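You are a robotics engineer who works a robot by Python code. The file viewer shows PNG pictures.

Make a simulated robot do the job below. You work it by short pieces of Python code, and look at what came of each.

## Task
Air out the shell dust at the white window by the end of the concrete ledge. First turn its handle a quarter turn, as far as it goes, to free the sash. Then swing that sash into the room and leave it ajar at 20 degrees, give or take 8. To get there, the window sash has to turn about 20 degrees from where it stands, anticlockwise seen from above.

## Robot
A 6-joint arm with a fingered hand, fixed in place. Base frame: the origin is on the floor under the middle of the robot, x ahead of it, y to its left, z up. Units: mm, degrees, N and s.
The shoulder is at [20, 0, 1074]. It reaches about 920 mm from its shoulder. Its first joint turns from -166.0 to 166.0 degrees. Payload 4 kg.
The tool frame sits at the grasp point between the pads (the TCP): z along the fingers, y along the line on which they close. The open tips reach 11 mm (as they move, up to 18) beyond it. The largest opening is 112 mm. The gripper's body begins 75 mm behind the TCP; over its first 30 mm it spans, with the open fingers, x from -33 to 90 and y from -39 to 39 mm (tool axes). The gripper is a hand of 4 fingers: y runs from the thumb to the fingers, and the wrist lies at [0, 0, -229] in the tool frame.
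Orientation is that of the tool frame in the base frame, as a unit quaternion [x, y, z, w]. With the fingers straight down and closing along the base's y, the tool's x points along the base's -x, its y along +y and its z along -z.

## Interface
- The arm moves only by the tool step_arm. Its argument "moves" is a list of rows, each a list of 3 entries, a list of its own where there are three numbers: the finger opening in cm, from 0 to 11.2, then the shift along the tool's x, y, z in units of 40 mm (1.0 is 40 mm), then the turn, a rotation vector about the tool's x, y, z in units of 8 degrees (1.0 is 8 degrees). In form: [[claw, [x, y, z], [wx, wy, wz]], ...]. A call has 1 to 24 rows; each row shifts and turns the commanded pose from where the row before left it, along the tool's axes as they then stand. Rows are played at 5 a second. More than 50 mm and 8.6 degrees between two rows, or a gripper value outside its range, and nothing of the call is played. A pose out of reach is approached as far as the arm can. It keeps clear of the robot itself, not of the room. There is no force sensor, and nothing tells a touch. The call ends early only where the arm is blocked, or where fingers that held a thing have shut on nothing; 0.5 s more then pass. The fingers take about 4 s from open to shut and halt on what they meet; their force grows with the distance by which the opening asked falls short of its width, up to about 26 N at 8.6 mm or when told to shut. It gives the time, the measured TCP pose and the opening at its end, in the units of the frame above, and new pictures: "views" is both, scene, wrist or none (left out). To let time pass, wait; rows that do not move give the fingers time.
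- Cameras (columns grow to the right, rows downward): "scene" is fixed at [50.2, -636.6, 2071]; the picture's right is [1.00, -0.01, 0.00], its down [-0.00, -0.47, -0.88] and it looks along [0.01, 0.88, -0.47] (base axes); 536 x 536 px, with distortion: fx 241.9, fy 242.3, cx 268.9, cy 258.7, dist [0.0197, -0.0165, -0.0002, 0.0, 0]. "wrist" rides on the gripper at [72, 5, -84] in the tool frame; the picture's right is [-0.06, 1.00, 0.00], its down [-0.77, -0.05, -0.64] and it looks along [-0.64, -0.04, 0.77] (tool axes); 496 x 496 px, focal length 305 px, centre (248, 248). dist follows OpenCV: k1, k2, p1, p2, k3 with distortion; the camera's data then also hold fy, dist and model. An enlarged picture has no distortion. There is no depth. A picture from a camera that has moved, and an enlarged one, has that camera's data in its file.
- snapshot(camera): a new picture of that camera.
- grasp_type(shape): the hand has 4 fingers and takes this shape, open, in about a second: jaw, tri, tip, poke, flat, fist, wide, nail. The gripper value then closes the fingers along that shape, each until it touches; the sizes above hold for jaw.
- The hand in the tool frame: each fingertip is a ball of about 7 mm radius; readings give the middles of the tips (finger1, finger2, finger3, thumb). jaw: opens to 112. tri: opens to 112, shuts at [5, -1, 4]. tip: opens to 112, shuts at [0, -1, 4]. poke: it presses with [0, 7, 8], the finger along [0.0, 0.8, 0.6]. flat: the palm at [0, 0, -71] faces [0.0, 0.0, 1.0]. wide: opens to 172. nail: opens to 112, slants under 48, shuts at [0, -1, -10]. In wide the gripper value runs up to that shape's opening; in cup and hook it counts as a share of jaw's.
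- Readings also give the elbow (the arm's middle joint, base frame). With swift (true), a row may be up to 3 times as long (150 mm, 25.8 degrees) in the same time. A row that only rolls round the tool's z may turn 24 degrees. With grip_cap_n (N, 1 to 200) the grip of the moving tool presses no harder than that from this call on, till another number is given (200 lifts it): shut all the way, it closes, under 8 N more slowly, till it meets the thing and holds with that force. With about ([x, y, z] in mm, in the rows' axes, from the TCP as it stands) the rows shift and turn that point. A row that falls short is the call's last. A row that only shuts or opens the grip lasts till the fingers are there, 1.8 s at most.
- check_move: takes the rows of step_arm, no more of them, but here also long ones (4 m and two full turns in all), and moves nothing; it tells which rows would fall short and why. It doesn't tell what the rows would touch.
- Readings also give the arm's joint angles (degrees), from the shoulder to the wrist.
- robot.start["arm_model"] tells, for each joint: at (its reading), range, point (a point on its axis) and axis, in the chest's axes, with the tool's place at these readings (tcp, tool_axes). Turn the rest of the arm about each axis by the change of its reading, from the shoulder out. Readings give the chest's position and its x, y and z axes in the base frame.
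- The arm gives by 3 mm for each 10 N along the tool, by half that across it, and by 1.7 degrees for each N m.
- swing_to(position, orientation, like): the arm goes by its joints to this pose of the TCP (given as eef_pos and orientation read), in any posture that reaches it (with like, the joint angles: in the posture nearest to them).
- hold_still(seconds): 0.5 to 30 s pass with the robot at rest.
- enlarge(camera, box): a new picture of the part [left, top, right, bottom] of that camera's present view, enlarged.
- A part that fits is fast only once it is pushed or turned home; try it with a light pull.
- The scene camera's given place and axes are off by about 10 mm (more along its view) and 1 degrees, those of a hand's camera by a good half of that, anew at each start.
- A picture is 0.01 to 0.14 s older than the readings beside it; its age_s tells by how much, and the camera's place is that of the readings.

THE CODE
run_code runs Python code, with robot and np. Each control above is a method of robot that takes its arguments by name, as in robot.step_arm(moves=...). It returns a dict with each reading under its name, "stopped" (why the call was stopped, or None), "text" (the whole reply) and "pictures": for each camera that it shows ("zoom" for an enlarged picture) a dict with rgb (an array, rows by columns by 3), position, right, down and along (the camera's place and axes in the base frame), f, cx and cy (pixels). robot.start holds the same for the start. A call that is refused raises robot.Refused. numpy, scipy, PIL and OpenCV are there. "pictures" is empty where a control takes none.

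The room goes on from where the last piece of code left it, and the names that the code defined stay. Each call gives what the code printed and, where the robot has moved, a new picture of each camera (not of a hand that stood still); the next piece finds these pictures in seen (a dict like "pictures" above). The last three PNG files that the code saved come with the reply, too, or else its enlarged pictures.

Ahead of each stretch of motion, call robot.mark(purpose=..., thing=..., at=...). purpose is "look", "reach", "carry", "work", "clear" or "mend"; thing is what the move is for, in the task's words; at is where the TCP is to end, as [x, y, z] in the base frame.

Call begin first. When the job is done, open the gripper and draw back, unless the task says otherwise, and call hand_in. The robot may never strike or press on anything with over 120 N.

Request:
begin()

```text
The code runs in /workdir/runs/start0.
time_s: 0.0
eef_pos: [292.9, -14.5, 1290.9]
orientation: [0.001, 1.0, 0.0, 0.0]
grip_width: 112.1
shape: jaw
fingertips: [[19.7, 62.2, 5.5], [0.5, 62.1, 4.3], [-19.3, 62.5, 5.0], [0.2, -63.0, 3.1]]
joint angles: [3.1, -9.3, 0.0, 95.7, 0.0, 93.6, -93.1]
elbow: [-7.4, 0.5, 1462.9]
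chest position: [0.2, 0.6, 1073.6]
chest axes: [[1.0, 0.0, 0.0], [0.0, 1.0, 0.0], [0.0, 0.0, 1.0]]
at 0 s; pictures: scene, wrist
```

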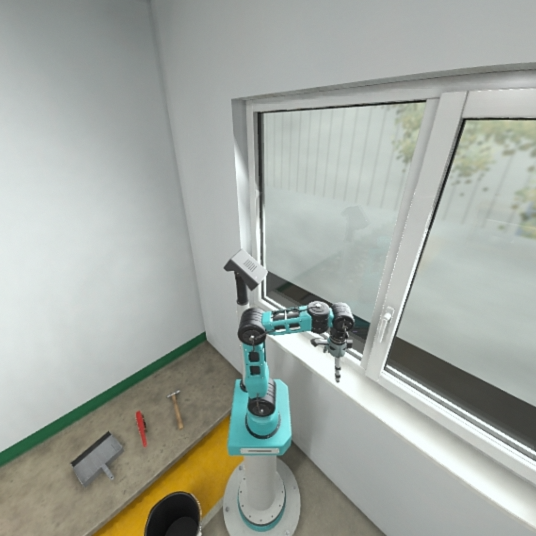

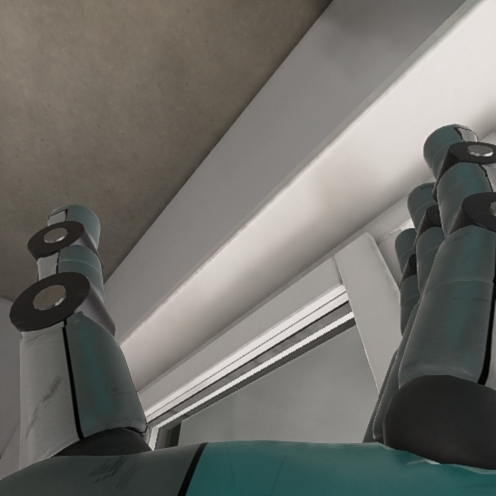

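```python
s=robot.start
print({k:v for k,v in s.items() if k not in('pictures',)})
for c,p in s['pictures'].items(): print(c,{k:v for k,v in p.items() if k!='rgb'})
from PIL import Image
z1=robot.enlarge(camera='scene',box=[340,280,430,370])
z2=robot.enlarge(camera='scene',box=[268,240,536,508])
z3=robot.enlarge(camera='scene',box=[268,30,536,298])
print(z1['text'])
print({k:v for k,v in z1['pictures']['zoom'].items() if k!='rgb'})
```

```text
{'stopped': None, 'text': 'time_s: 0.0\neef_pos: [292.9, -14.5, 1290.9]\norientation: [0.001, 1.0, 0.0, 0.0]\ngrip_width: 112.1\nshape: jaw\nfingertips: [[19.7, 62.2, 5.5], [0.5, 62.1, 4.3], [-19.3, 62.5, 5.0], [0.2, -63.0, 3.1]]\njoint angles: [3.1, -9.3, 0.0, 95.7, 0.0, 93.6, -93.1]\nelbow: [-7.4, 0.5, 1462.9]\nchest position: [0.2, 0.6, 1073.6]\nchest axes: [[1.0, 0.0, 0.0], [0.0, 1.0, 0.0], [0.0, 0.0, 1.0]]', 'time_s': 0.0, 'eef_pos': [292.9, -14.5, 1290.9], 'orientation': [0.001, 1.0, 0.0, 0.0], 'grip_width': 112.1, 'shape': 'jaw', 'fingertips': [[19.7, 62.2, 5.5], [0.5, 62.1, 4.3], [-19.3, 62.5, 5.0], [0.2, -63.0, 3.1]], 'joint angles': [3.1, -9.3, 0.0, 95.7, 0.0, 93.6, -93.1], 'elbow': [-7.4, 0.5, 1462.9], 'chest position': [0.2, 0.6, 1073.6], 'chest axes': [[1.0, 0.0, 0.0], [0.0, 1.0, 0.0], [0.0, 0.0, 1.0]], 'arm_model': {'at': [3.09, -9.29, 0.0, 95.74, -0.03, 93.55, -93.07], 'range': [[-164.0, 164.0], [-84.0, 118.0], [0.0, 0.0], [2.0, 147.0], [-84.0, 84.0], [-115.0, 115.0], [-172.0, 172.0]], 'point': [[20.0, 0.0, -164.7], [20.0, 0.0, 0.0], [1.2, 1.0, 115.0], [-5.9, 1.4, 389.4], [214.9, -10.5, 440.5], [292.3, -14.7, 445.3], [292.3, -14.7, 375.3]], 'axis': [[0.0, 0.0, -1.0], [0.054, 0.9985, 0.0], [0.0, 0.0, 0.0], [0.054, 0.9985, 0.0], [0.0619, -0.0033, -0.9981], [0.0534, 0.9986, 0.0], [0.0, 0.0, -1.0]], 'slides': [False, False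, False, False, False, False, False], 'tcp': [292.3, -14.7, 216.5], 'tool_axes': [[-1.0, 0.0, 0.0], [0.0, 1.0, 0.0], [0.0, 0.0, -1.0]]}}
scene {'position': array([  50.2, -636.6, 2071. ]), 'right': array([ 1.    , -0.0092,  0.    ]), 'down': array([-0.0043, -0.4664, -0.8846]), 'along': array([ 0.0081,  0.8845, -0.4664]), 'f': 241.9, 'cx': 268.9, 'cy': 258.7, 'fy': 242.3, 'dist': array([ 0.0197, -0.0165, -0.0002,  0.    ,  0.    ]), 'model': 'radial', 'age_s': 0.05}
wrist {'position': array([ 220. ,  -10. , 1375.4]), 'right': array([ 0.0625,  0.9981, -0.002 ]), 'down': array([ 0.7659, -0.0466,  0.6414]), 'along': array([ 0.64  , -0.0417, -0.7673]), 'f': 305.0, 'cx': 248.0, 'cy': 248.0, 'age_s': 0.046}
5.99 times; it has an f, cx and cy of its own
{'position': array([  50.2, -636.6, 2071. ]), 'right': array([ 1.    , -0.0092,  0.    ]), 'down': array([-0.0043, -0.4664, -0.8846]), 'along': array([ 0.0081,  0.8845, -0.4664]), 'f': 1449.1, 'cx': -424.1, 'cy': -126.9, 'age_s': 0.05}
at 0 s; pictures: 002_zoom.png, 003_zoom.png, 004_zoom.png
```

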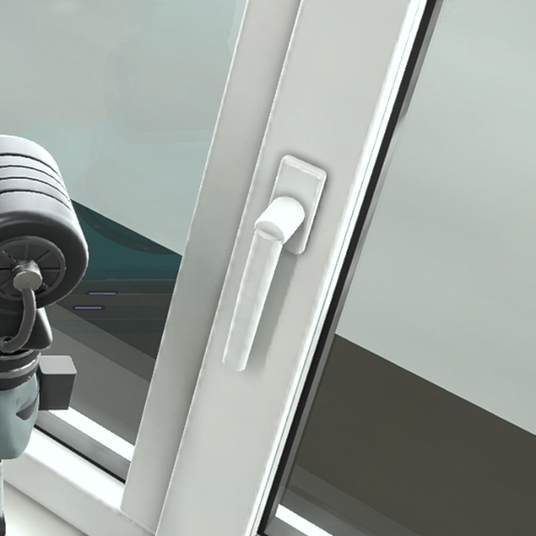

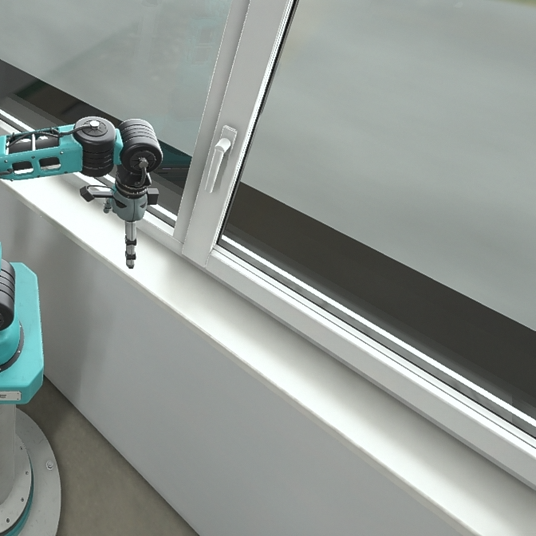

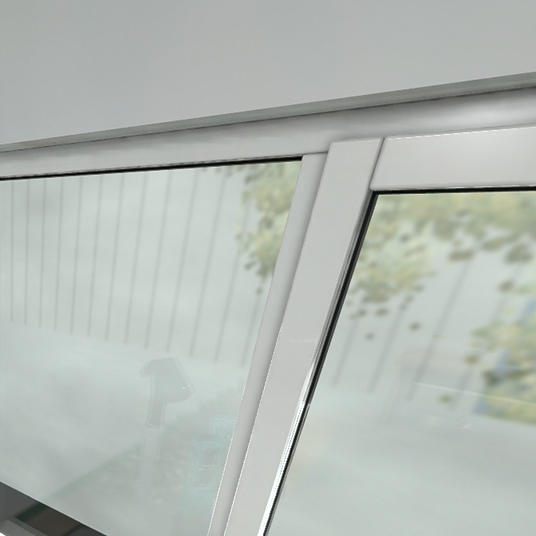

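```python
za=robot.enlarge(camera='wrist',box=[290,190,430,330])['pictures']['zoom']
zb=robot.enlarge(camera='wrist',box=[100,340,240,480])['pictures']['zoom']
zc=robot.enlarge(camera='scene',box=[340,330,430,420])['pictures']['zoom']
for z in (za,zb,zc): print({k:v for k,v in z.items() if k!='rgb'}, z['rgb'].shape)
```

```text
{'position': array([ 220. ,  -10. , 1375.4]), 'right': array([ 0.0625,  0.9981, -0.002 ]), 'down': array([ 0.7659, -0.0466,  0.6414]), 'along': array([ 0.64  , -0.0417, -0.7673]), 'f': 1080.7, 'cx': -148.8, 'cy': 205.5, 'age_s': 0.046} (496, 496, 3)
{'position': array([ 220. ,  -10. , 1375.4]), 'right': array([ 0.0625,  0.9981, -0.002 ]), 'down': array([ 0.7659, -0.0466,  0.6414]), 'along': array([ 0.64  , -0.0417, -0.7673]), 'f': 1080.7, 'cx': 524.3, 'cy': -325.9, 'age_s': 0.046} (496, 496, 3)
{'position': array([  50.2, -636.6, 2071. ]), 'right': array([ 1.    , -0.0092,  0.    ]), 'down': array([-0.0043, -0.4664, -0.8846]), 'along': array([ 0.0081,  0.8845, -0.4664]), 'f': 1446.1, 'cx': -423.0, 'cy': -423.2, 'age_s': 0.05} (536, 536, 3)
at 0 s; pictures: 005_zoom.png, 006_zoom.png, 007_zoom.png
```

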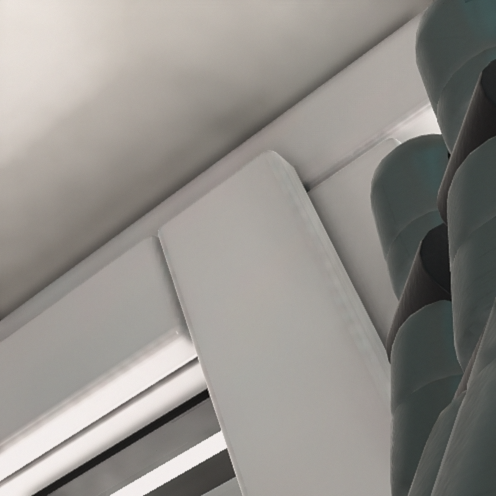

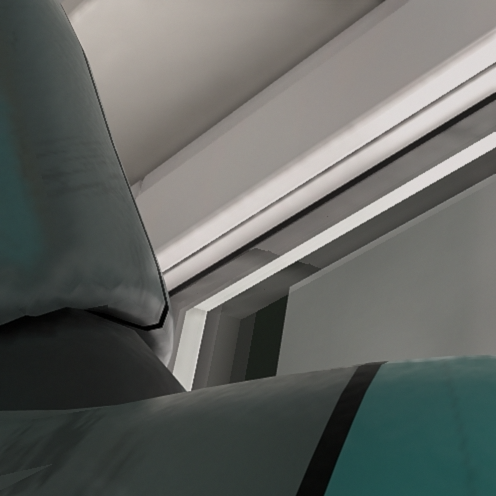

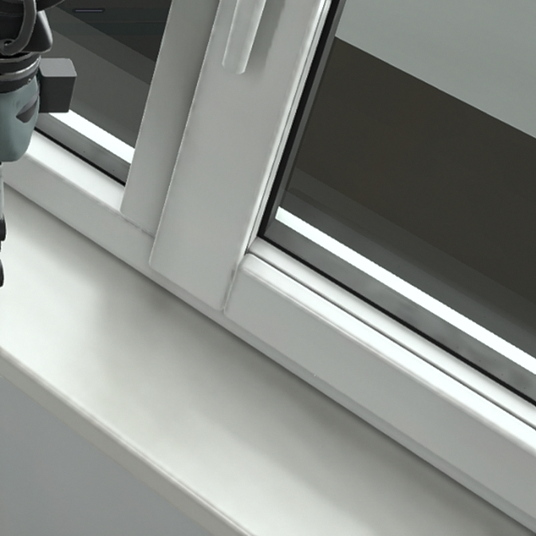

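```python
import cv2
from scipy.spatial.transform import Rotation as Rot
np.set_printoptions(precision=3,suppress=True)
def ray(p,u,v):
    x=(u-p['cx'])/p['f']; y=(v-p['cy'])/p.get('fy',p['f'])
    if 'dist' in p:
        x,y=cv2.undistortPoints(np.array([[[x,y]]],float),np.eye(3),np.array(p['dist']))[0,0]
    d=x*np.array(p['right'])+y*np.array(p['down'])+np.array(p['along'])
    return np.array(p['position'],float),d/np.linalg.norm(d)
def tri(*rs):
    A=np.zeros((3,3));b=np.zeros(3)
    for o,d in rs:
        M=np.eye(3)-np.outer(d,d);A+=M;b+=M@o
    x=np.linalg.solve(A,b)
    return x,[round(float(np.linalg.norm(np.cross(x-o,d))),1) for o,d in rs]
def proj(p,X):
    d=np.array(X,float)-p['position'];z=d@p['along']
    x=d@p['right']/z;y=d@p['down']/z
    if 'dist' in p:
        k=p['dist'];r=x*x+y*y;s=1+k[0]*r+k[1]*r*r;x*=s;y*=s
    return np.array([p['cx']+p['f']*x,p['cy']+p.get('fy',p['f'])*y])
def onplane(r,P,n):
    o,d=r;return o+d*((np.array(P)-o)@n)/(d@n)
A=tri(ray(za,272,150),ray(zc,149,264));B=tri(ray(za,158,236),ray(zc,223,313))
print(A,B,np.linalg.norm(A[0]-B[0]))
Z1=z1['pictures']['zoom'];Z2=z2['pictures']['zoom'];Z3=z3['pictures']['zoom']
def hdir(p,a,b):
    n=np.cross(ray(p,*a)[1],ray(p,*b)[1]);d=np.cross(n,[0,0,1]);d/=np.linalg.norm(d)
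    if d[0]<0:d=-d
    return d,np.degrees(np.arctan2(d[1],d[0]))
print(hdir(zc,(257,236),(535,405)))
print(hdir(zc,(5,184),(535,533)))
print(hdir(Z2,(217,244),(535,446)))
W0=s['pictures']['wrist'];S0=s['pictures']['scene']
print(hdir(W0,(333,0),(104,283)))
print(hdir(W0,(493,0),(120,345)))
print(hdir(W0,(350,302),(149,424)))
Image.fromarray(S0['rgb']).resize((1072,1072),Image.LANCZOS).save('s.png')
Image.fromarray(W0['rgb']).resize((992,992),Image.LANCZOS).save('w.png')
```

```text
(array([541.099, 171.435, 973.669]), [7.4, 7.4]) (array([582.449, 120.501, 982.752]), [6.0, 6.0]) 66.23087216127504
(array([ 0.706, -0.708, -0.   ]), np.float64(-45.110705731899614))
(array([ 0.704, -0.71 , -0.   ]), np.float64(-45.22470593819761))
(array([ 0.682, -0.731, -0.   ]), np.float64(-46.965380133016836))
(array([ 0.714, -0.7  , -0.   ]), np.float64(-44.400365796468556))
(array([ 0.709, -0.705, -0.   ]), np.float64(-44.83502066414257))
(array([ 0.716, -0.698, -0.   ]), np.float64(-44.27407535829639))
at 0 s; pictures: s.png, w.png
```

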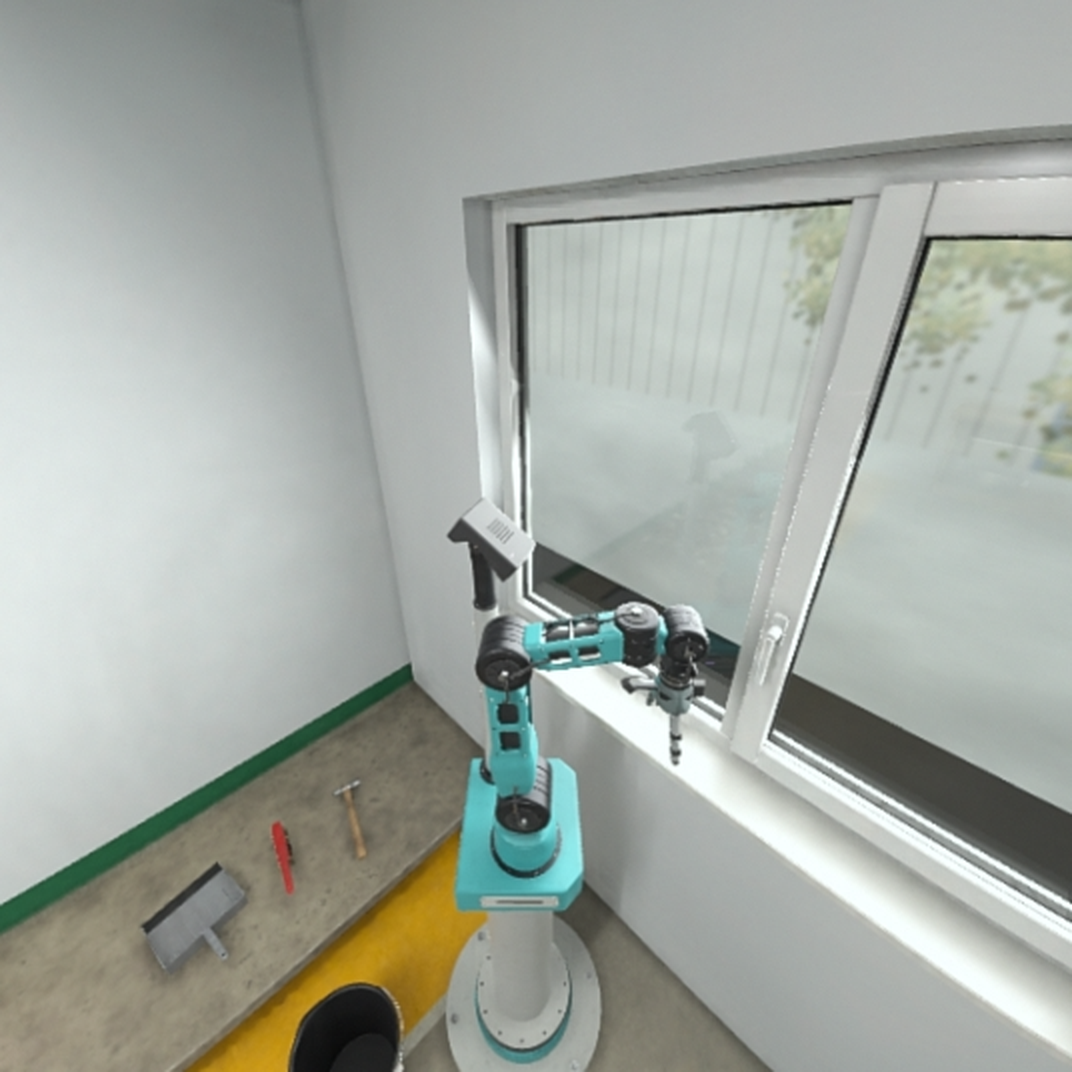

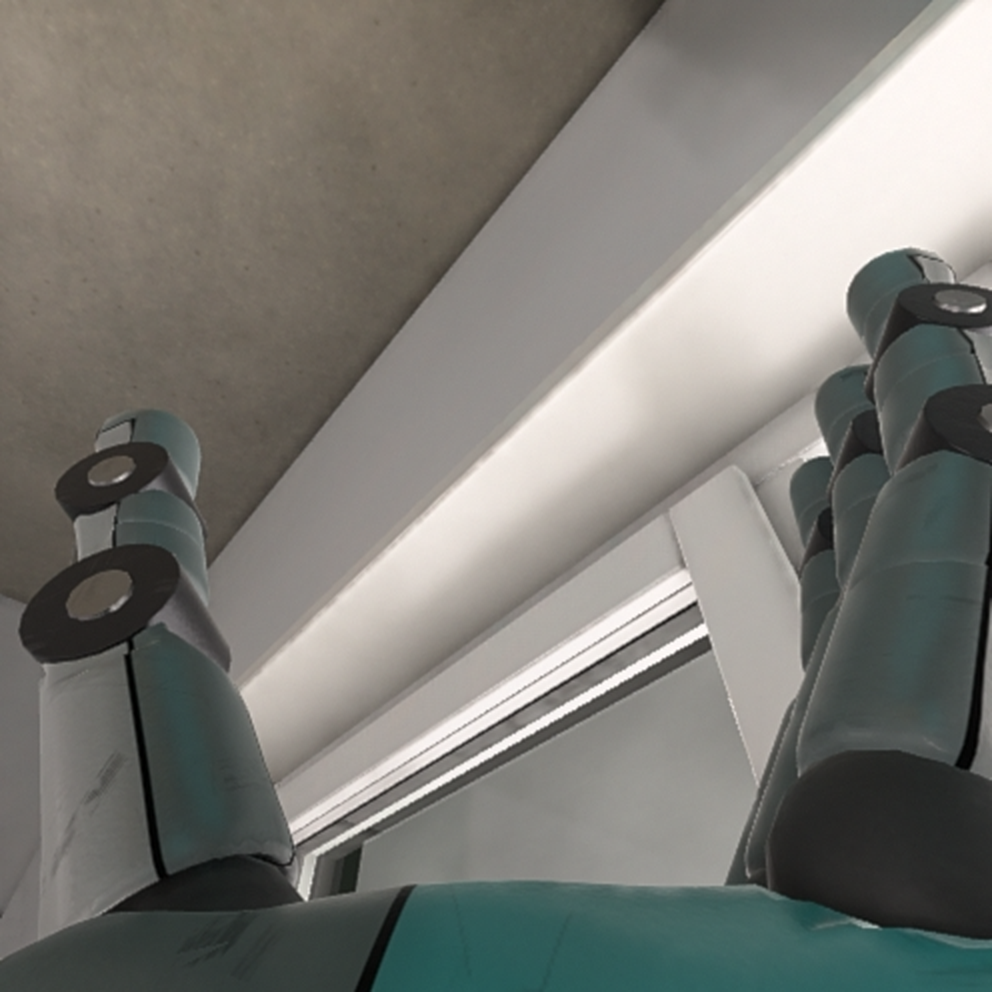

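```python
a=np.radians(-45);U=np.array([np.cos(a),np.sin(a),0]);N=np.array([-U[1],U[0],0]);Zv=np.array([0,0,1.])
Wm=np.array([U,N,Zv])
def w(X):return Wm@X
print(w(A[0]),w(B[0]))
for D in (490,500,510,520):
    P=N*D
    print(D,'wrist corner',w(onplane(ray(za,272,150),P,N)),'scene corner',w(onplane(ray(zc,149,264),P,N)))
    print('  wrist j',w(onplane(ray(za,158,236),P,N)),'scene j',w(onplane(ray(zc,223,313),P,N)))
    print('  far joint',w(onplane(ray(zb,143,179),P,N)))
    print('  plate',[w(onplane(ray(Z1,*q),P-N*8,N)) for q in [(283,154),(326,172),(301,254)]])
    print('  hub',w(onplane(ray(Z1,268,230),P-N*55,N)),'end',w(onplane(ray(Z1,233,368),P-N*55,N)))
    print('  top',w(onplane(ray(Z3,331,141),P,N)),w(onplane(ray(Z3,384,138),P,N)))
R0=Rot.from_quat(s['orientation']).as_matrix()
for t in s['fingertips']: print(proj(Z2,np.array(s['eef_pos'])+R0@t))
zd=robot.enlarge(camera='scene',box=[295,295,385,385])['pictures']['zoom']
for t in s['fingertips']: print(proj(zd,np.array(s['eef_pos'])+R0@t))
ze=robot.enlarge(camera='scene',box=[210,235,300,325])['pictures']['zoom']
Image.fromarray(Z1['rgb'][130:400,170:380]).resize((840,1080),Image.LANCZOS).save('h.png')
Image.fromarray(zd['rgb']).save('d.png');Image.fromarray(ze['rgb']).save('e.png')
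```

```text
[261.392 503.837 973.669] [326.646 497.061 982.752]
490 wrist corner [259.259 490.    978.345] scene corner [ 265.949  490.    1001.549]
  wrist j [325.656 490.    981.671] scene j [ 328.489  490.    1000.47 ]
  far joint [1010.938  490.     972.804]
  plate [array([ 280.203,  482.   , 1441.454]), array([ 308.357,  482.   , 1442.137]), array([ 308.423,  482.   , 1370.202])]
  hub [ 294.902  435.    1413.174] end [ 297.921  435.    1289.18 ]
  top [ 261.172  490.    2163.766] [ 323.957  490.    2162.063]
500 wrist corner [262.088 500.    966.719] scene corner [263.52  500.    989.727]
  wrist j [330.429 500.    970.142] scene j [326.752 500.    988.636]
  far joint [1035.778  500.     961.016]
  plate [array([ 277.911,  492.   , 1434.432]), array([ 306.38 ,  492.   , 1435.124]), array([ 306.446,  492.   , 1362.386])]
  hub [ 292.657  445.    1405.432] end [ 295.711  445.    1279.978]
  top [ 258.691  500.    2164.792] [ 322.17   500.    2163.069]
510 wrist corner [264.917 510.    955.092] scene corner [261.092 510.    977.905]
  wrist j [335.203 510.    958.613] scene j [325.015 510.    976.803]
  far joint [1060.618  510.     949.227]
  plate [array([ 275.62 ,  502.   , 1427.411]), array([ 304.403,  502.   , 1428.111]), array([ 304.47,  502.  , 1354.57])]
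  hub [ 290.413  455.    1397.69 ] end [ 293.502  455.    1270.776]
  top [ 256.209  510.    2165.817] [ 320.383  510.    2164.076]
520 wrist corner [267.747 520.    943.466] scene corner [258.663 520.    966.084]
  wrist j [339.977 520.    947.083] scene j [323.278 520.    964.969]
  far joint [1085.458  520.     937.438]
  plate [array([ 273.329,  512.   , 1420.39 ]), array([ 302.426,  512.   , 1421.097]), array([ 302.493,  512.   , 1346.754])]
  hub [ 288.168  465.    1389.947] end [ 291.293  465.    1261.575]
  top [ 253.728  520.    2166.843] [ 318.596  520.    2165.083]
[103.086 211.655]
[112.124 211.244]
[121.287 211.271]
[127.008 264.067]
[166.888 341.257]
[195.6   339.953]
[224.709 340.037]
[242.885 507.761]
at 0 s; pictures: h.png, d.png, e.png
```

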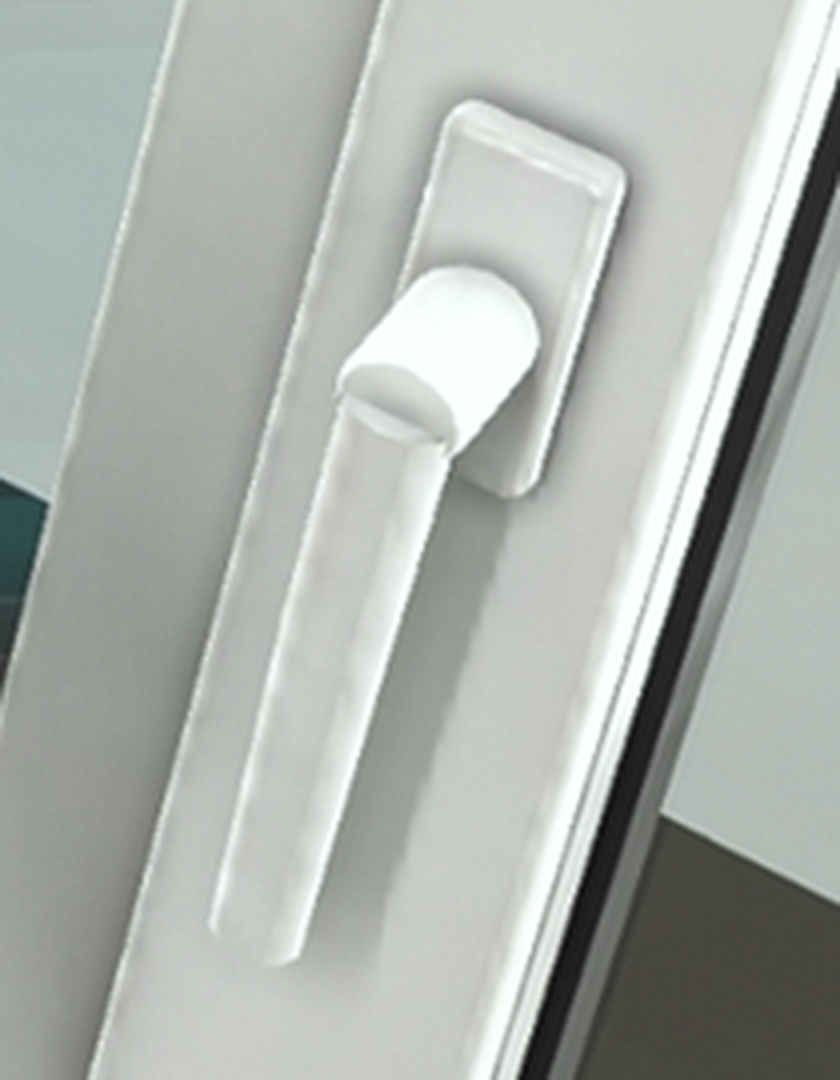

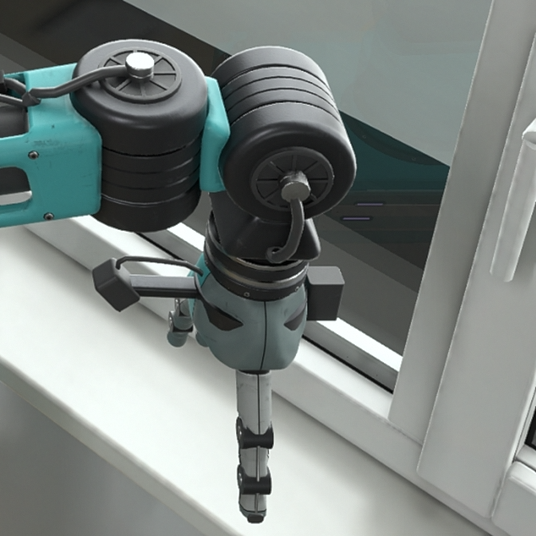

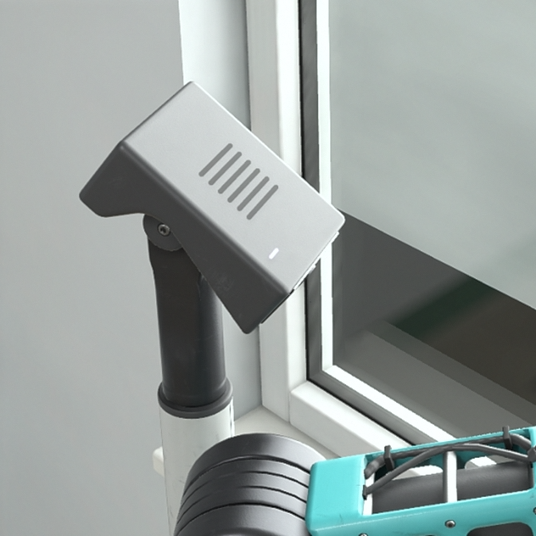

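```python
from scipy.optimize import least_squares
am=s['arm_model'];ch=np.array(s['chest position'])
at=np.array(am['at']);pts=np.array(am['point']);axs=np.array(am['axis']);rng=np.array(am['range'])
idx=[0,1,3,4,5,6]
def fk(q6,full=False):
    q=np.zeros(7);q[idx]=q6
    R=np.eye(3);t=np.zeros(3);js=[]
    for i in idx:
        js.append(R@pts[i]+t+ch)
        Ri=Rot.from_rotvec(axs[i]/np.linalg.norm(axs[i])*np.radians(q[i]-at[i])).as_matrix()
        t=t+R@(pts[i]-Ri@pts[i]);R=R@Ri
    p=R@np.array(am['tcp'])+t+ch;Rt=R@np.array(am['tool_axes']).T
    return (p,Rt,js) if full else (p,Rt)
def ik(p,R,q0):
    def f(q):
        a,b=fk(q);return np.r_[a-p,300*Rot.from_matrix(b@R.T).as_rotvec()]
    r=least_squares(f,q0);return r.x,np.linalg.norm(r.fun)
def rv(ax,deg):return Rot.from_rotvec(np.array(ax)*np.radians(deg)).as_matrix()
def b(u,n,z):return Wm.T@np.array([u,n,z],float)
def grasp(alpha,camtop,beta=0):
    el=-Zv;z=np.cos(np.radians(alpha))*N+np.sin(np.radians(alpha))*el
    y=U if camtop else -U
    R=np.array([np.cross(y,z),y,z]).T
    return rv(Zv,beta)@R
hub=b(288,447,1405);hinge=b(1085,495,0)
def pose(Rg,pg,th,sw):
    R1=rv(-N,th);R2=rv(Zv,sw)
    p=hub+R1@(pg-hub);p=hinge+R2@(p-hinge)
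    return p,R2@R1@Rg
for camtop in (0,1):
  for al in (20,30,40,50):
    Rg=grasp(al,camtop);pg=hub-80*Zv+Rg[:,2]*5
    q=at[idx].copy(); q[5]+=180*camtop;q[3]=-40;q[4]=45
    print('camtop',camtop,'alpha',al)
    for th,sw in [(0,0),(30,0),(60,0),(90,0),(90,7),(90,14),(90,17),(90,20)]:
        q,e=ik(*pose(Rg,pg,th,sw),q);print('  ',th,sw,q.round(0),round(e,1))
```

```text
camtop 0 alpha 20
   0 0 [  17.    7.  103.  -57.   10. -107.] 0.0
   30 0 [  15.    6.  103.  -47.    5. -136.] 0.0
   60 0 [  15.    5.  103.  -41.   -4. -164.] 0.0
   90 0 [  15.    5.  103.  -41.  -14. -192.] 0.0
   90 7 [  35.    7.  103.  -68.   -7. -198.] 0.0
   90 14 [  51.   15.   94.  -90.    0. -198.] 0.0
   90 17 [  56.   20.   86.  -98.    2. -196.] 0.0
   90 20 [  60.   26.   76. -105.    3. -191.] 0.0
camtop 0 alpha 30
   0 0 [  14.    7.   94.  -54.   24. -101.] 0.0
   30 0 [  10.    3.   99.  -36.   16. -132.] 0.0
   60 0 [   6.    1.  104.  -24.    1. -160.] 0.0
   90 0 [   5.    1.  107.  -21.  -17. -186.] 0.0
   90 7 [  30.    0.  110.  -54.  -12. -196.] 0.0
   90 14 [  51.    7.  104.  -80.   -4. -201.] 0.0
   90 17 [  57.   12.   98.  -89.   -0. -200.] 0.0
   90 20 [  61.   17.   90.  -96.    2. -197.] 0.0
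camtop 0 alpha 40
   0 0 [ 11.  10.  85. -53.  38. -94.] 0.0
   30 0 [   3.    3.   94.  -23.   27. -130.] 0.0
   60 0 [  -4.    0.  102.   -5.    7. -157.] 0.0
   90 0 [  -6.   -0.  108.    2.  -18. -180.] 0.0
   90 7 [  21.   -5.  114.  -34.  -16. -191.] 0.0
   90 14 [  48.   -0.  111.  -68.   -8. -200.] 0.0
   90 17 [  56.    4.  107.  -78.   -4. -201.] 0.0
   90 20 [  62.   10.  101.  -87.   -1. -201.] 0.0
camtop 0 alpha 50
   0 0 [  8.  14.  72. -57.  52. -85.] 0.0
   30 0 [  -5.    4.   88.   -9.   39. -132.] 0.0
   60 0 [ -14.    1.   98.   14.   14. -157.] 0.0
   90 0 [ -18.    2.  106.   24.  -17. -173.] 0.0
   90 7 [   7.   -8.  116.  -10.  -18. -183.] 0.0
   90 14 [  41.   -7.  117.  -52.  -13. -196.] 0.0
   90 17 [  52.   -3.  114.  -66.   -9. -199.] 0.0
   90 20 [  60.    2.  109.  -76.   -5. -201.] 0.0
camtop 1 alpha 20
   0 0 [ 17.   7. 103. -57.  10.  73.] 0.0
   30 0 [ 15.   6. 103. -47.   5.  44.] 0.0
   60 0 [ 15.   5. 103. -41.  -4.  16.] 0.0
   90 0 [ 15.   5. 103. -41. -14. -12.] 0.0
   90 7 [ 35.   7. 103. -68.  -7. -18.] 0.0
   90 14 [ 51.  15.  94. -90.   0. -18.] 0.0
   90 17 [ 56.  20.  86. -98.   2. -16.] 0.0
   90 20 [  60.   26.   76. -105.    3.  -11.] 0.0
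camtop 1 alpha 30
   0 0 [ 14.   7.  94. -54.  24.  79.] 0.0
   30 0 [ 10.   3.  99. -36.  16.  48.] 0.0
   60 0 [  6.   1. 104. -24.   1.  20.] 0.0
   90 0 [  5.   1. 107. -21. -17.  -6.] 0.0
   90 7 [ 30.   0. 110. -54. -12. -16.] 0.0
   90 14 [ 51.   7. 104. -80.  -4. -21.] 0.0
   90 17 [ 57.  12.  98. -89.  -0. -20.] 0.0
   90 20 [ 61.  17.  90. -96.   2. -17.] 0.0
camtop 1 alpha 40
   0 0 [ 11.  10.  85. -53.  38.  86.] 0.0
   30 0 [  3.   3.  94. -23.  27.  50.] 0.0
   60 0 [ -4.   0. 102.  -5.   7.  23.] 0.0
   90 0 [ -6.  -0. 108.   2. -18.   0.] 0.0
   90 7 [ 21.  -5. 114. -34. -16. -11.] 0.0
   90 14 [ 48.  -0. 111. -68.  -8. -20.] 0.0
   90 17 [ 56.   4. 107. -78.  -4. -21.] 0.0
   90 20 [ 62.  10. 101. -87.  -1. -21.] 0.0
camtop 1 alpha 50
   0 0 [  8.  14.  72. -57.  52.  95.] 0.0
   30 0 [-5.  4. 88. -9. 39. 48.] 0.0
   60 0 [-14.   1.  98.  14.  14.  23.] 0.0
   90 0 [-18.   2. 106.  24. -17.   7.] 0.0
   90 7 [  7.  -8. 116. -10. -18.  -3.] 0.0
   90 14 [ 41.  -7. 117. -52. -13. -16.] 0.0
   90 17 [ 52.  -3. 114. -66.  -9. -19.] 0.0
   90 20 [ 60.   2. 109. -76.  -5. -21.] 0.0
at 0 s; pictures: none, as the robot has not moved
```

```python
def rows_from(p0,R0,poses,grips):
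    rows=[];p,R=p0,R0
    if np.isscalar(grips):grips=[grips]*len(poses)
    for (p1,R1),g in zip(poses,grips):
        d=R.T@(p1-p)/40;r=np.degrees(Rot.from_matrix(R.T@R1).as_rotvec())/8
        rows.append([round(float(g),2),[round(float(x),4) for x in d],[round(float(x),4) for x in r]]);p,R=p1,R1
    return rows
def cur(r):return np.array(r['eef_pos']),Rot.from_quat(r['orientation']).as_matrix()
Rg=grasp(40,1);pg=hub-72*Zv
ppre=pg-Rg[:,2]*120
q0=at[idx];q1,e=ik(ppre,Rg,np.array([11,10,85,-53,38,86.]));print(q1,e,w(ppre))
p0,R0=cur(s)
n=24
poses=[]
for k in range(1,n+1):
    t=k/n
    p,R=fk(q0+(q1-q0)*t);poses.append((p,R))
    ext=[w(p+R@np.array(v))[1] for v in [(0,0,18),(33,70,11),(-33,70,11),(0,-72,11),(100,0,-90)]]
    if k%3==0:print(k,w(p),max(ext))
rows=rows_from(p0,R0,poses,np.linspace(11.2,6.0,n+1)[1:])
print(max(np.linalg.norm(r[2])*8 for r in rows))
print(robot.check_move(moves=rows)['text'])
```

```text
[ 27.989  11.227  59.264 -90.272  42.897 115.842] 2.1004983805884104e-11 [ 288.     355.075 1410.135]
3 [ 251.943  228.404 1303.479] 306.46883319065813
6 [ 280.707  260.173 1319.956] 334.8123754858977
9 [ 301.853  290.308 1338.412] 364.64016037988836
12 [ 314.661  316.931 1357.423] 390.9337600622171
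15 [ 318.986  338.239 1375.438] 404.13885055242434
18 [ 315.264  352.589 1390.97 ] 406.01673096034176
21 [ 304.468  358.57  1402.797] 399.0605850574639
24 [ 288.     355.075 1410.135] 384.71314681967306
6.715203049796782
would fall short: row 24 (row 24: joint 4 at its end (1 is at the shoulder); short by 4.0 mm and 3.0 degrees; no clear posture reaches the last pose from here; it does with the tool turned by [11.0, -11.0, 0.0] degrees about the base axes)
fingertips at the last pose, as now bent (base frame): [[509.0, 15.0, 1421.0], [501.0, 7.0, 1407.0], [492.0, -2.0, 1392.0], [410.0, 94.0, 1408.0]]
at 0 s; pictures: scene, wrist
```

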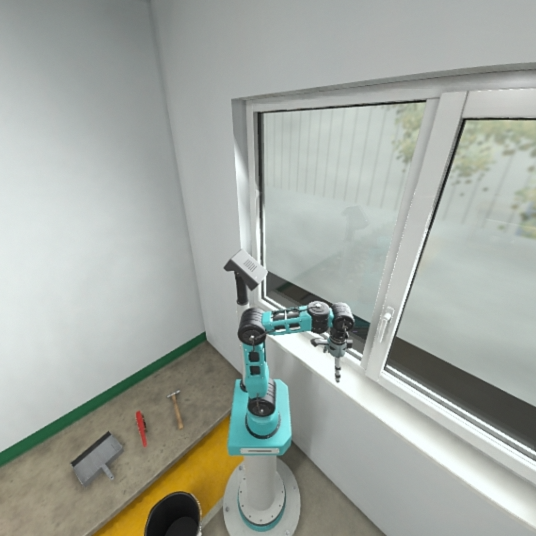

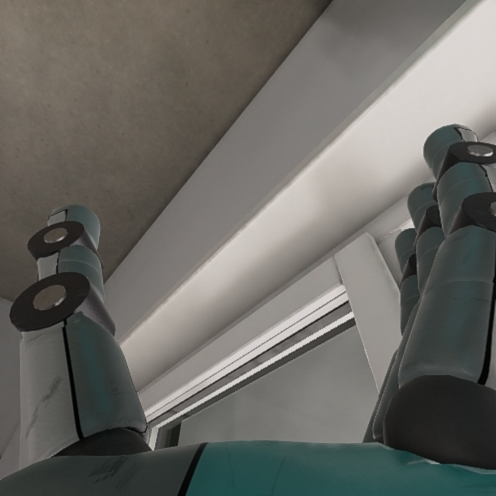

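```python
def wcam(p,R):
    Rc=R0.T@np.array([W0['right'],W0['down'],W0['along']]).T;pc=R0.T@(W0['position']-p0)
    M=R@Rc
    return dict(position=p+R@pc,right=M[:,0],down=M[:,1],along=M[:,2],f=305,cx=248,cy=248)
Rp=grasp(38,1,-12);ppre=b(268,355,1385)
q1,e=ik(ppre,Rp,np.array([11,10,85,-53,38,86.]));print(q1,e,ppre)
c=wcam(ppre,Rp)
for X in (hub,hub-125*Zv,b(288,495,1440),b(260,495,972)):print(proj(c,X))
n=22;poses=[]
for k in range(1,n+1):
    t=k/n
    p,R=fk(q0+(q1-q0)*t);p=p0+(ppre-p0)*t;poses.append((p,R))
    ext=[w(p+R@np.array(v))[1] for v in [(0,0,18),(33,70,11),(-33,70,11),(0,-72,11),(100,0,-90)]]
    if k%3==1:print(k,w(p),max(ext),ik(p,R,q0+(q1-q0)*t)[0].round(0))
rows=rows_from(p0,R0,poses,np.linspace(11.2,6.5,n+1)[1:])
print(max(np.linalg.norm(r[2])*8 for r in rows))
print(robot.check_move(moves=rows)['text'])
```

```text
[ 22.031  -4.898  89.493 -58.767  40.955  95.861] 1.0507570815384591e-13 [ 440.528   61.518 1385.   ]
[238.005  -9.   ]
[251.186 159.071]
[ 189.055 -261.389]
[236.104 224.244]
1 [ 219.666  204.047 1295.177] 279.7418794752963 [  3. -10.  95.  -3.  92. -84.]
4 [ 226.571  225.612 1308.009] 303.06202825355007 [  2. -11.  94.  -6.  87. -59.]
7 [ 233.476  247.176 1320.841] 319.7231516965727 [  5. -11.  93. -18.  80. -29.]
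10 [ 240.381  268.741 1333.673] 345.25361904240134 [  8. -11.  93. -27.  74.  -3.]
13 [ 247.286  290.306 1346.505] 359.5040409649579 [ 11. -11.  92. -36.  66.  23.]
16 [ 254.19   311.871 1359.336] 364.87080721928584 [ 15. -10.  92. -44.  58.  48.]
19 [ 261.095  333.435 1372.168] 366.10123383191916 [ 19.  -8.  91. -52.  49.  72.]
22 [ 268.  355. 1385.] 378.4483408468 [ 22.  -5.  89. -59.  41.  96.]
7.764686461152182
every row is in reach
fingertips at the last pose, as now bent (base frame): [[487.0, 18.0, 1397.0], [477.0, 12.0, 1382.0], [467.0, 5.0, 1367.0], [407.0, 116.0, 1383.0]]
at 0 s; pictures: scene, wrist
```

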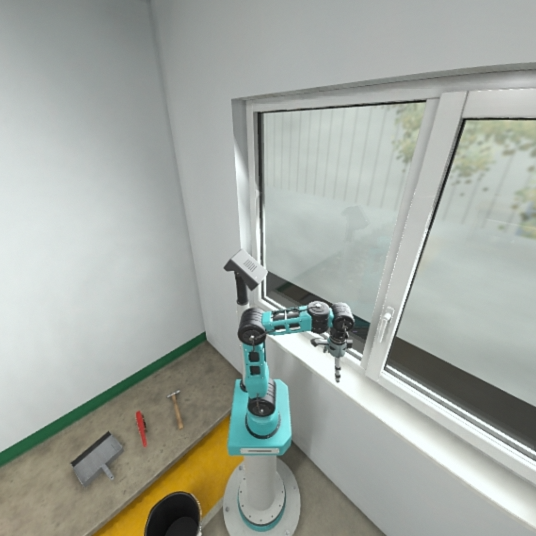

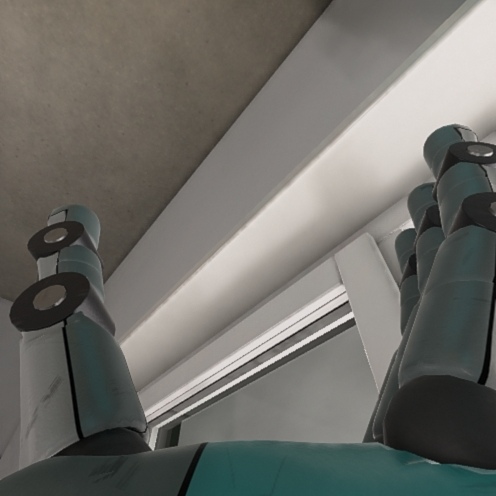

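```python
Rp=grasp(38,1,-8);ppre=b(277,380,1395)
q1,e=ik(ppre,Rp,np.array([11,10,85,-53,38,86.]));print(q1,e,ppre)
c=wcam(ppre,Rp)
print([proj(c,X) for X in (hub,hub-125*Zv)])
n=22;poses=[]
for k in range(1,n+1):
    t=k/n
    p,R=fk(q0+(q1-q0)*t);p=p0+(ppre-p0)*t;poses.append((p,R))
rows=rows_from(p0,R0,poses,np.linspace(11.2,6.5,n+1)[1:])
ck=robot.check_move(moves=rows)['text'];print(ck)
if ck.startswith('every') and proj(c,hub)[1]>25:
    robot.mark(purpose='reach',thing='window handle',at=ppre.tolist())
    r=robot.step_arm(moves=rows,views='both');print(r['text'])
    cmd=(ppre,Rp);r1=r;W1=r['pictures']['wrist']
    zf=robot.enlarge(camera='wrist',box=[120,0,380,260])['pictures']['zoom']
    zg=robot.enlarge(camera='scene',box=[330,275,420,365])['pictures']['zoom']
```

```text
[ 20.133   0.961  80.697 -63.24   42.158  99.456] 6.79446158172337e-14 [ 464.569   72.832 1395.   ]
[array([245.082,  73.02 ]), array([254.404, 196.099])]
every row is in reach
fingertips at the last pose, as now bent (base frame): [[514.0, 33.0, 1407.0], [504.0, 26.0, 1392.0], [495.0, 19.0, 1377.0], [427.0, 125.0, 1393.0]]
time_s: 4.9
eef_pos: [462.7, 72.6, 1395.8]
orientation: [0.853, 0.285, 0.415, -0.139]
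grip_width: 65.9
shape: jaw
fingertips: [[19.1, 39.1, 3.9], [-0.2, 38.4, 3.1], [-19.1, 39.2, 4.1], [0.5, -41.3, 2.9]]
joint angles: [20.1, 0.7, 0.0, 80.7, -63.5, 42.3, 99.8]
elbow: [60.2, -14.4, 1460.5]
joints allow a turn about the tool's z of: [70.0, -270.0]
chest position: [0.2, 0.6, 1073.6]
chest axes: [[1.0, 0.0, 0.0], [0.0, 1.0, 0.0], [0.0, 0.0, 1.0]]
at 5 s; pictures: scene, wrist, 016_zoom.png, 017_zoom.png
```

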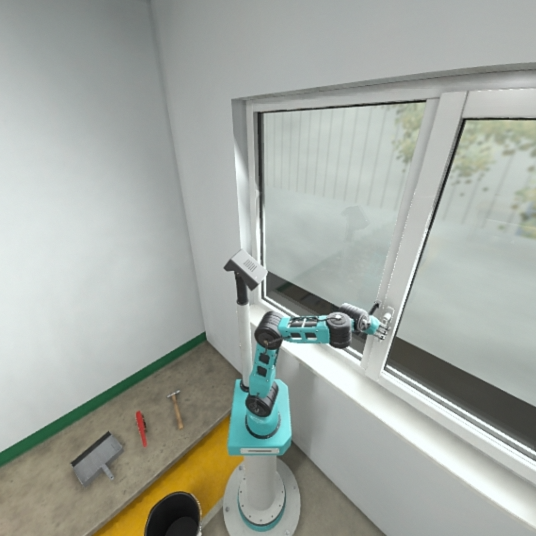

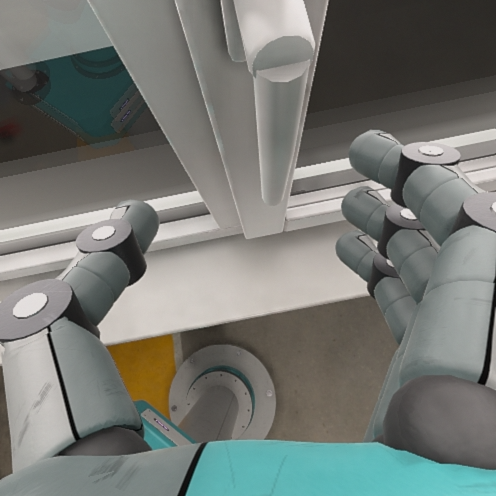

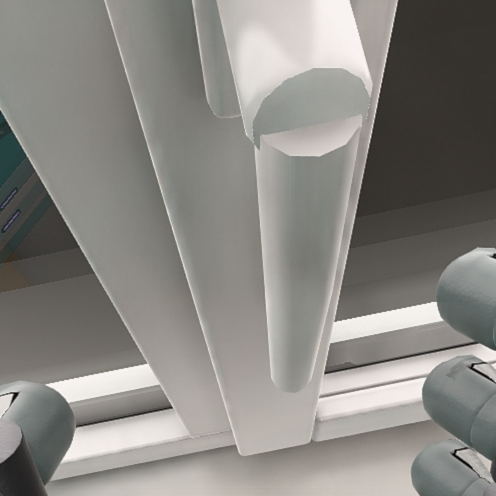

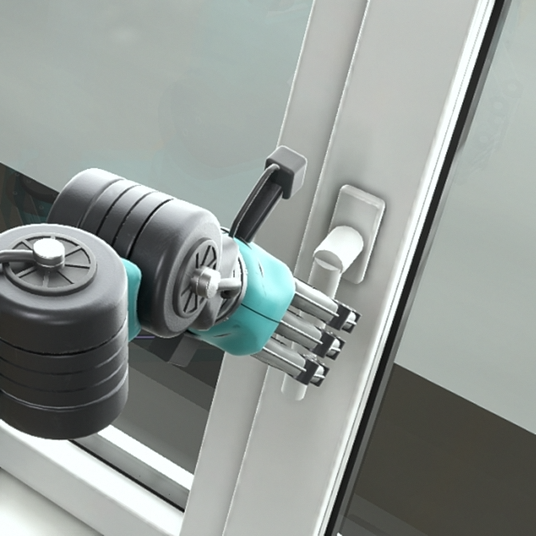

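```python
pA,RA=cur(r1)
for t in r1['fingertips']: print(proj(zg,pA+RA@t))
print('cam',proj(zg,W1['position']),proj(zd,W0['position']))
print('hub',tri(ray(zf,311,126),ray(Z1,269,234.3)),w(tri(ray(zf,311,126),ray(Z1,269,234.3))[0]))
print('corner',w(tri(ray(zf,241,456),ray(za,272,150))[0]),w(tri(ray(zf,311,442),ray(za,158,236))[0]))
def adj(p,d):
    M=np.array([p['right'],p['down'],p['along']]).T
    M2=M@Rot.from_rotvec(np.radians(d[3:6])).as_matrix()
    q={k:v for k,v in p.items() if k!='rgb'}
    q.update(position=p['position']+M@d[:3],right=M2[:,0],down=M2[:,1],along=M2[:,2]);return q
def linres(p,X,d,pix):
    a_,b_=proj(p,X),proj(p,X+d*50);t=(b_-a_)/np.linalg.norm(b_-a_)
    return [t[0]*(v-a_[1])-t[1]*(u-a_[0]) for u,v in pix]
def res(x,show=False):
    ds,dw=x[:6],x[6:12];H=b(*x[12:15]);L=x[15];C=b(*x[16:19]);sw=x[19];an=x[20]
    Uu=rv(Zv,an)@U
    o=[]
    def add(p,d,X,uv,sg):o.extend((proj(adj(p,d),X)-uv)/sg)
    add(zf,dw,H,(311,126),2);add(Z1,ds,H,(269,234.3),1)
    add(zf,dw,H-L*Zv,(290,375),2);add(Z1,ds,H-L*Zv,(234,363.7),1.5)
    add(zf,dw,H-x[21]*Uu,(260,136),1.5);add(zf,dw,H+x[21]*Uu,(362,116),1.5)
    add(Z1,ds,H-x[21]*Uu,(256.8,229),1);add(Z1,ds,H+x[21]*Uu,(281.2,239.5),1)
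    add(zf,dw,C,(240,457),2);add(za,dw,C,(274,148),3);add(zc,ds,C,(149,265),2)
    add(zf,dw,C+sw*Uu,(311,442),2);add(za,dw,C+sw*Uu,(158,234),3);add(zc,ds,C+sw*Uu,(223,313),2)
    add(zd,ds,p0+R0@s['fingertips'][3],(254,512),2.5)
    for t,uv in zip(r1['fingertips'],[(351,316),(335,342),(319,368)]):add(zg,ds,pA+RA@t,uv,5)
    add(W1,dw,np.array([0,0,15.]),(222,398),2);add(S0,ds,np.array([0,0,15.]),(262,499),2)
    o.extend(np.array(linres(adj(Z3,ds),C+sw*Uu+Zv*1100,Zv,[(384,138)]))/1.5)
    for p,d,a_,b_,sg in [(W0,dw,(333,0),(104,283),.3),(W0,dw,(493,0),(120,345),.5),(zc,ds,(257,236),(535,405),.3),(zc,ds,(5,184),(535,533),.3),(W1,dw,(108,345),(368,295),.3)]:
        o.append((hdir(adj(p,d),a_,b_)[1]+45-an)/sg)
    o.extend(ds/[7,7,12,.7,.7,.7]);o.extend(dw/[4,4,5,.4,.4,.4])
    return np.array(o)
x0=np.r_[np.zeros(12),290,447,1405,125,260,497,975,65,0,10]
sol=least_squares(res,x0);x=sol.x;sd=np.sqrt(np.diag(np.linalg.inv(sol.jac.T@sol.jac)))
print(x[:6],x[6:12]);print(x[12:]);print(sd[12:]);print(sol.fun.round(1))
```

```text
[330.333 317.958]
[313.562 343.305]
[300.165 369.748]
[203.275 273.384]
cam [277.888 190.793] [114.349 314.2  ]
hub (array([ 518.267,   97.364, 1412.88 ]), [2.5, 2.5]) [ 297.624  435.317 1412.88 ]
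corner [264.462 489.115 976.425] [331.069 489.068 980.033]
[ 4.32  -2.226  5.815 -0.221 -0.586  0.145] [-4.335  9.748  5.649 -0.505 -0.02   0.236]
[ 290.412  420.686 1415.553  115.399  262.034  460.934 1025.237   60.591
    0.229    8.449]
[0.963 2.596 2.555 1.689 1.036 2.919 4.876 1.242 0.267 0.237]
[-0.1 -0.   0.2  0.   0.9  0.8 -0.8 -0.8  0.4  0.1 -0.7 -0.3 -0.6 -0.9
  1.2  1.1 -0.  -0.2  0.3  0.5 -0.1  0.   0.   0.3 -0.2 -0.4 -0.   0.1
  0.5 -0.6 -0.9  0.5 -1.1  0.4 -0.6  0.5 -0.6 -0.3  0.2  1.1 -0.1  0.8
 -0.2 -0.  -0.4 -0.3  0.6 -0.3  0.5 -0.3 -0.8  0.2 -1.1  2.4  1.1 -1.3
 -0.1  0.6]
at 5 s; pictures: none, as the robot has not moved
```

```python
from PIL import ImageDraw
def overlay(p,cam,Xs,rad,name,sc=2):
    im=Image.fromarray(p['rgb']);im=im.resize((im.width*sc,im.height*sc),Image.LANCZOS);d=ImageDraw.Draw(im)
    for cm,col in cam:
      for X in Xs:
        u,v=proj(cm,X)*sc;rr=rad*cm['f']/((X-cm['position'])@cm['along'])*sc
        d.ellipse([u-rr,v-rr,u+rr,v+rr],outline=col)
    im.save(name)
overlay(W1,[(W1,'red'),(adj(W1,x[6:12]),'yellow')],[pA+RA@t for t in r1['fingertips']]+[np.array([0,0,15.])],7,'a.png')
overlay(W0,[(W0,'red'),(adj(W0,x[6:12]),'yellow')],[p0+R0@t for t in s['fingertips']],7,'b.png')
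zh=robot.enlarge(camera='scene',box=[190,390,336,536])['pictures']['zoom']
overlay(zh,[(zh,'red'),(adj(zh,x[:6]),'yellow')],[np.array([0,0,zz]) for zz in (15.,400,800,909)],7,'c.png')
```

```text
at 5 s; pictures: a.png, b.png, c.png
```

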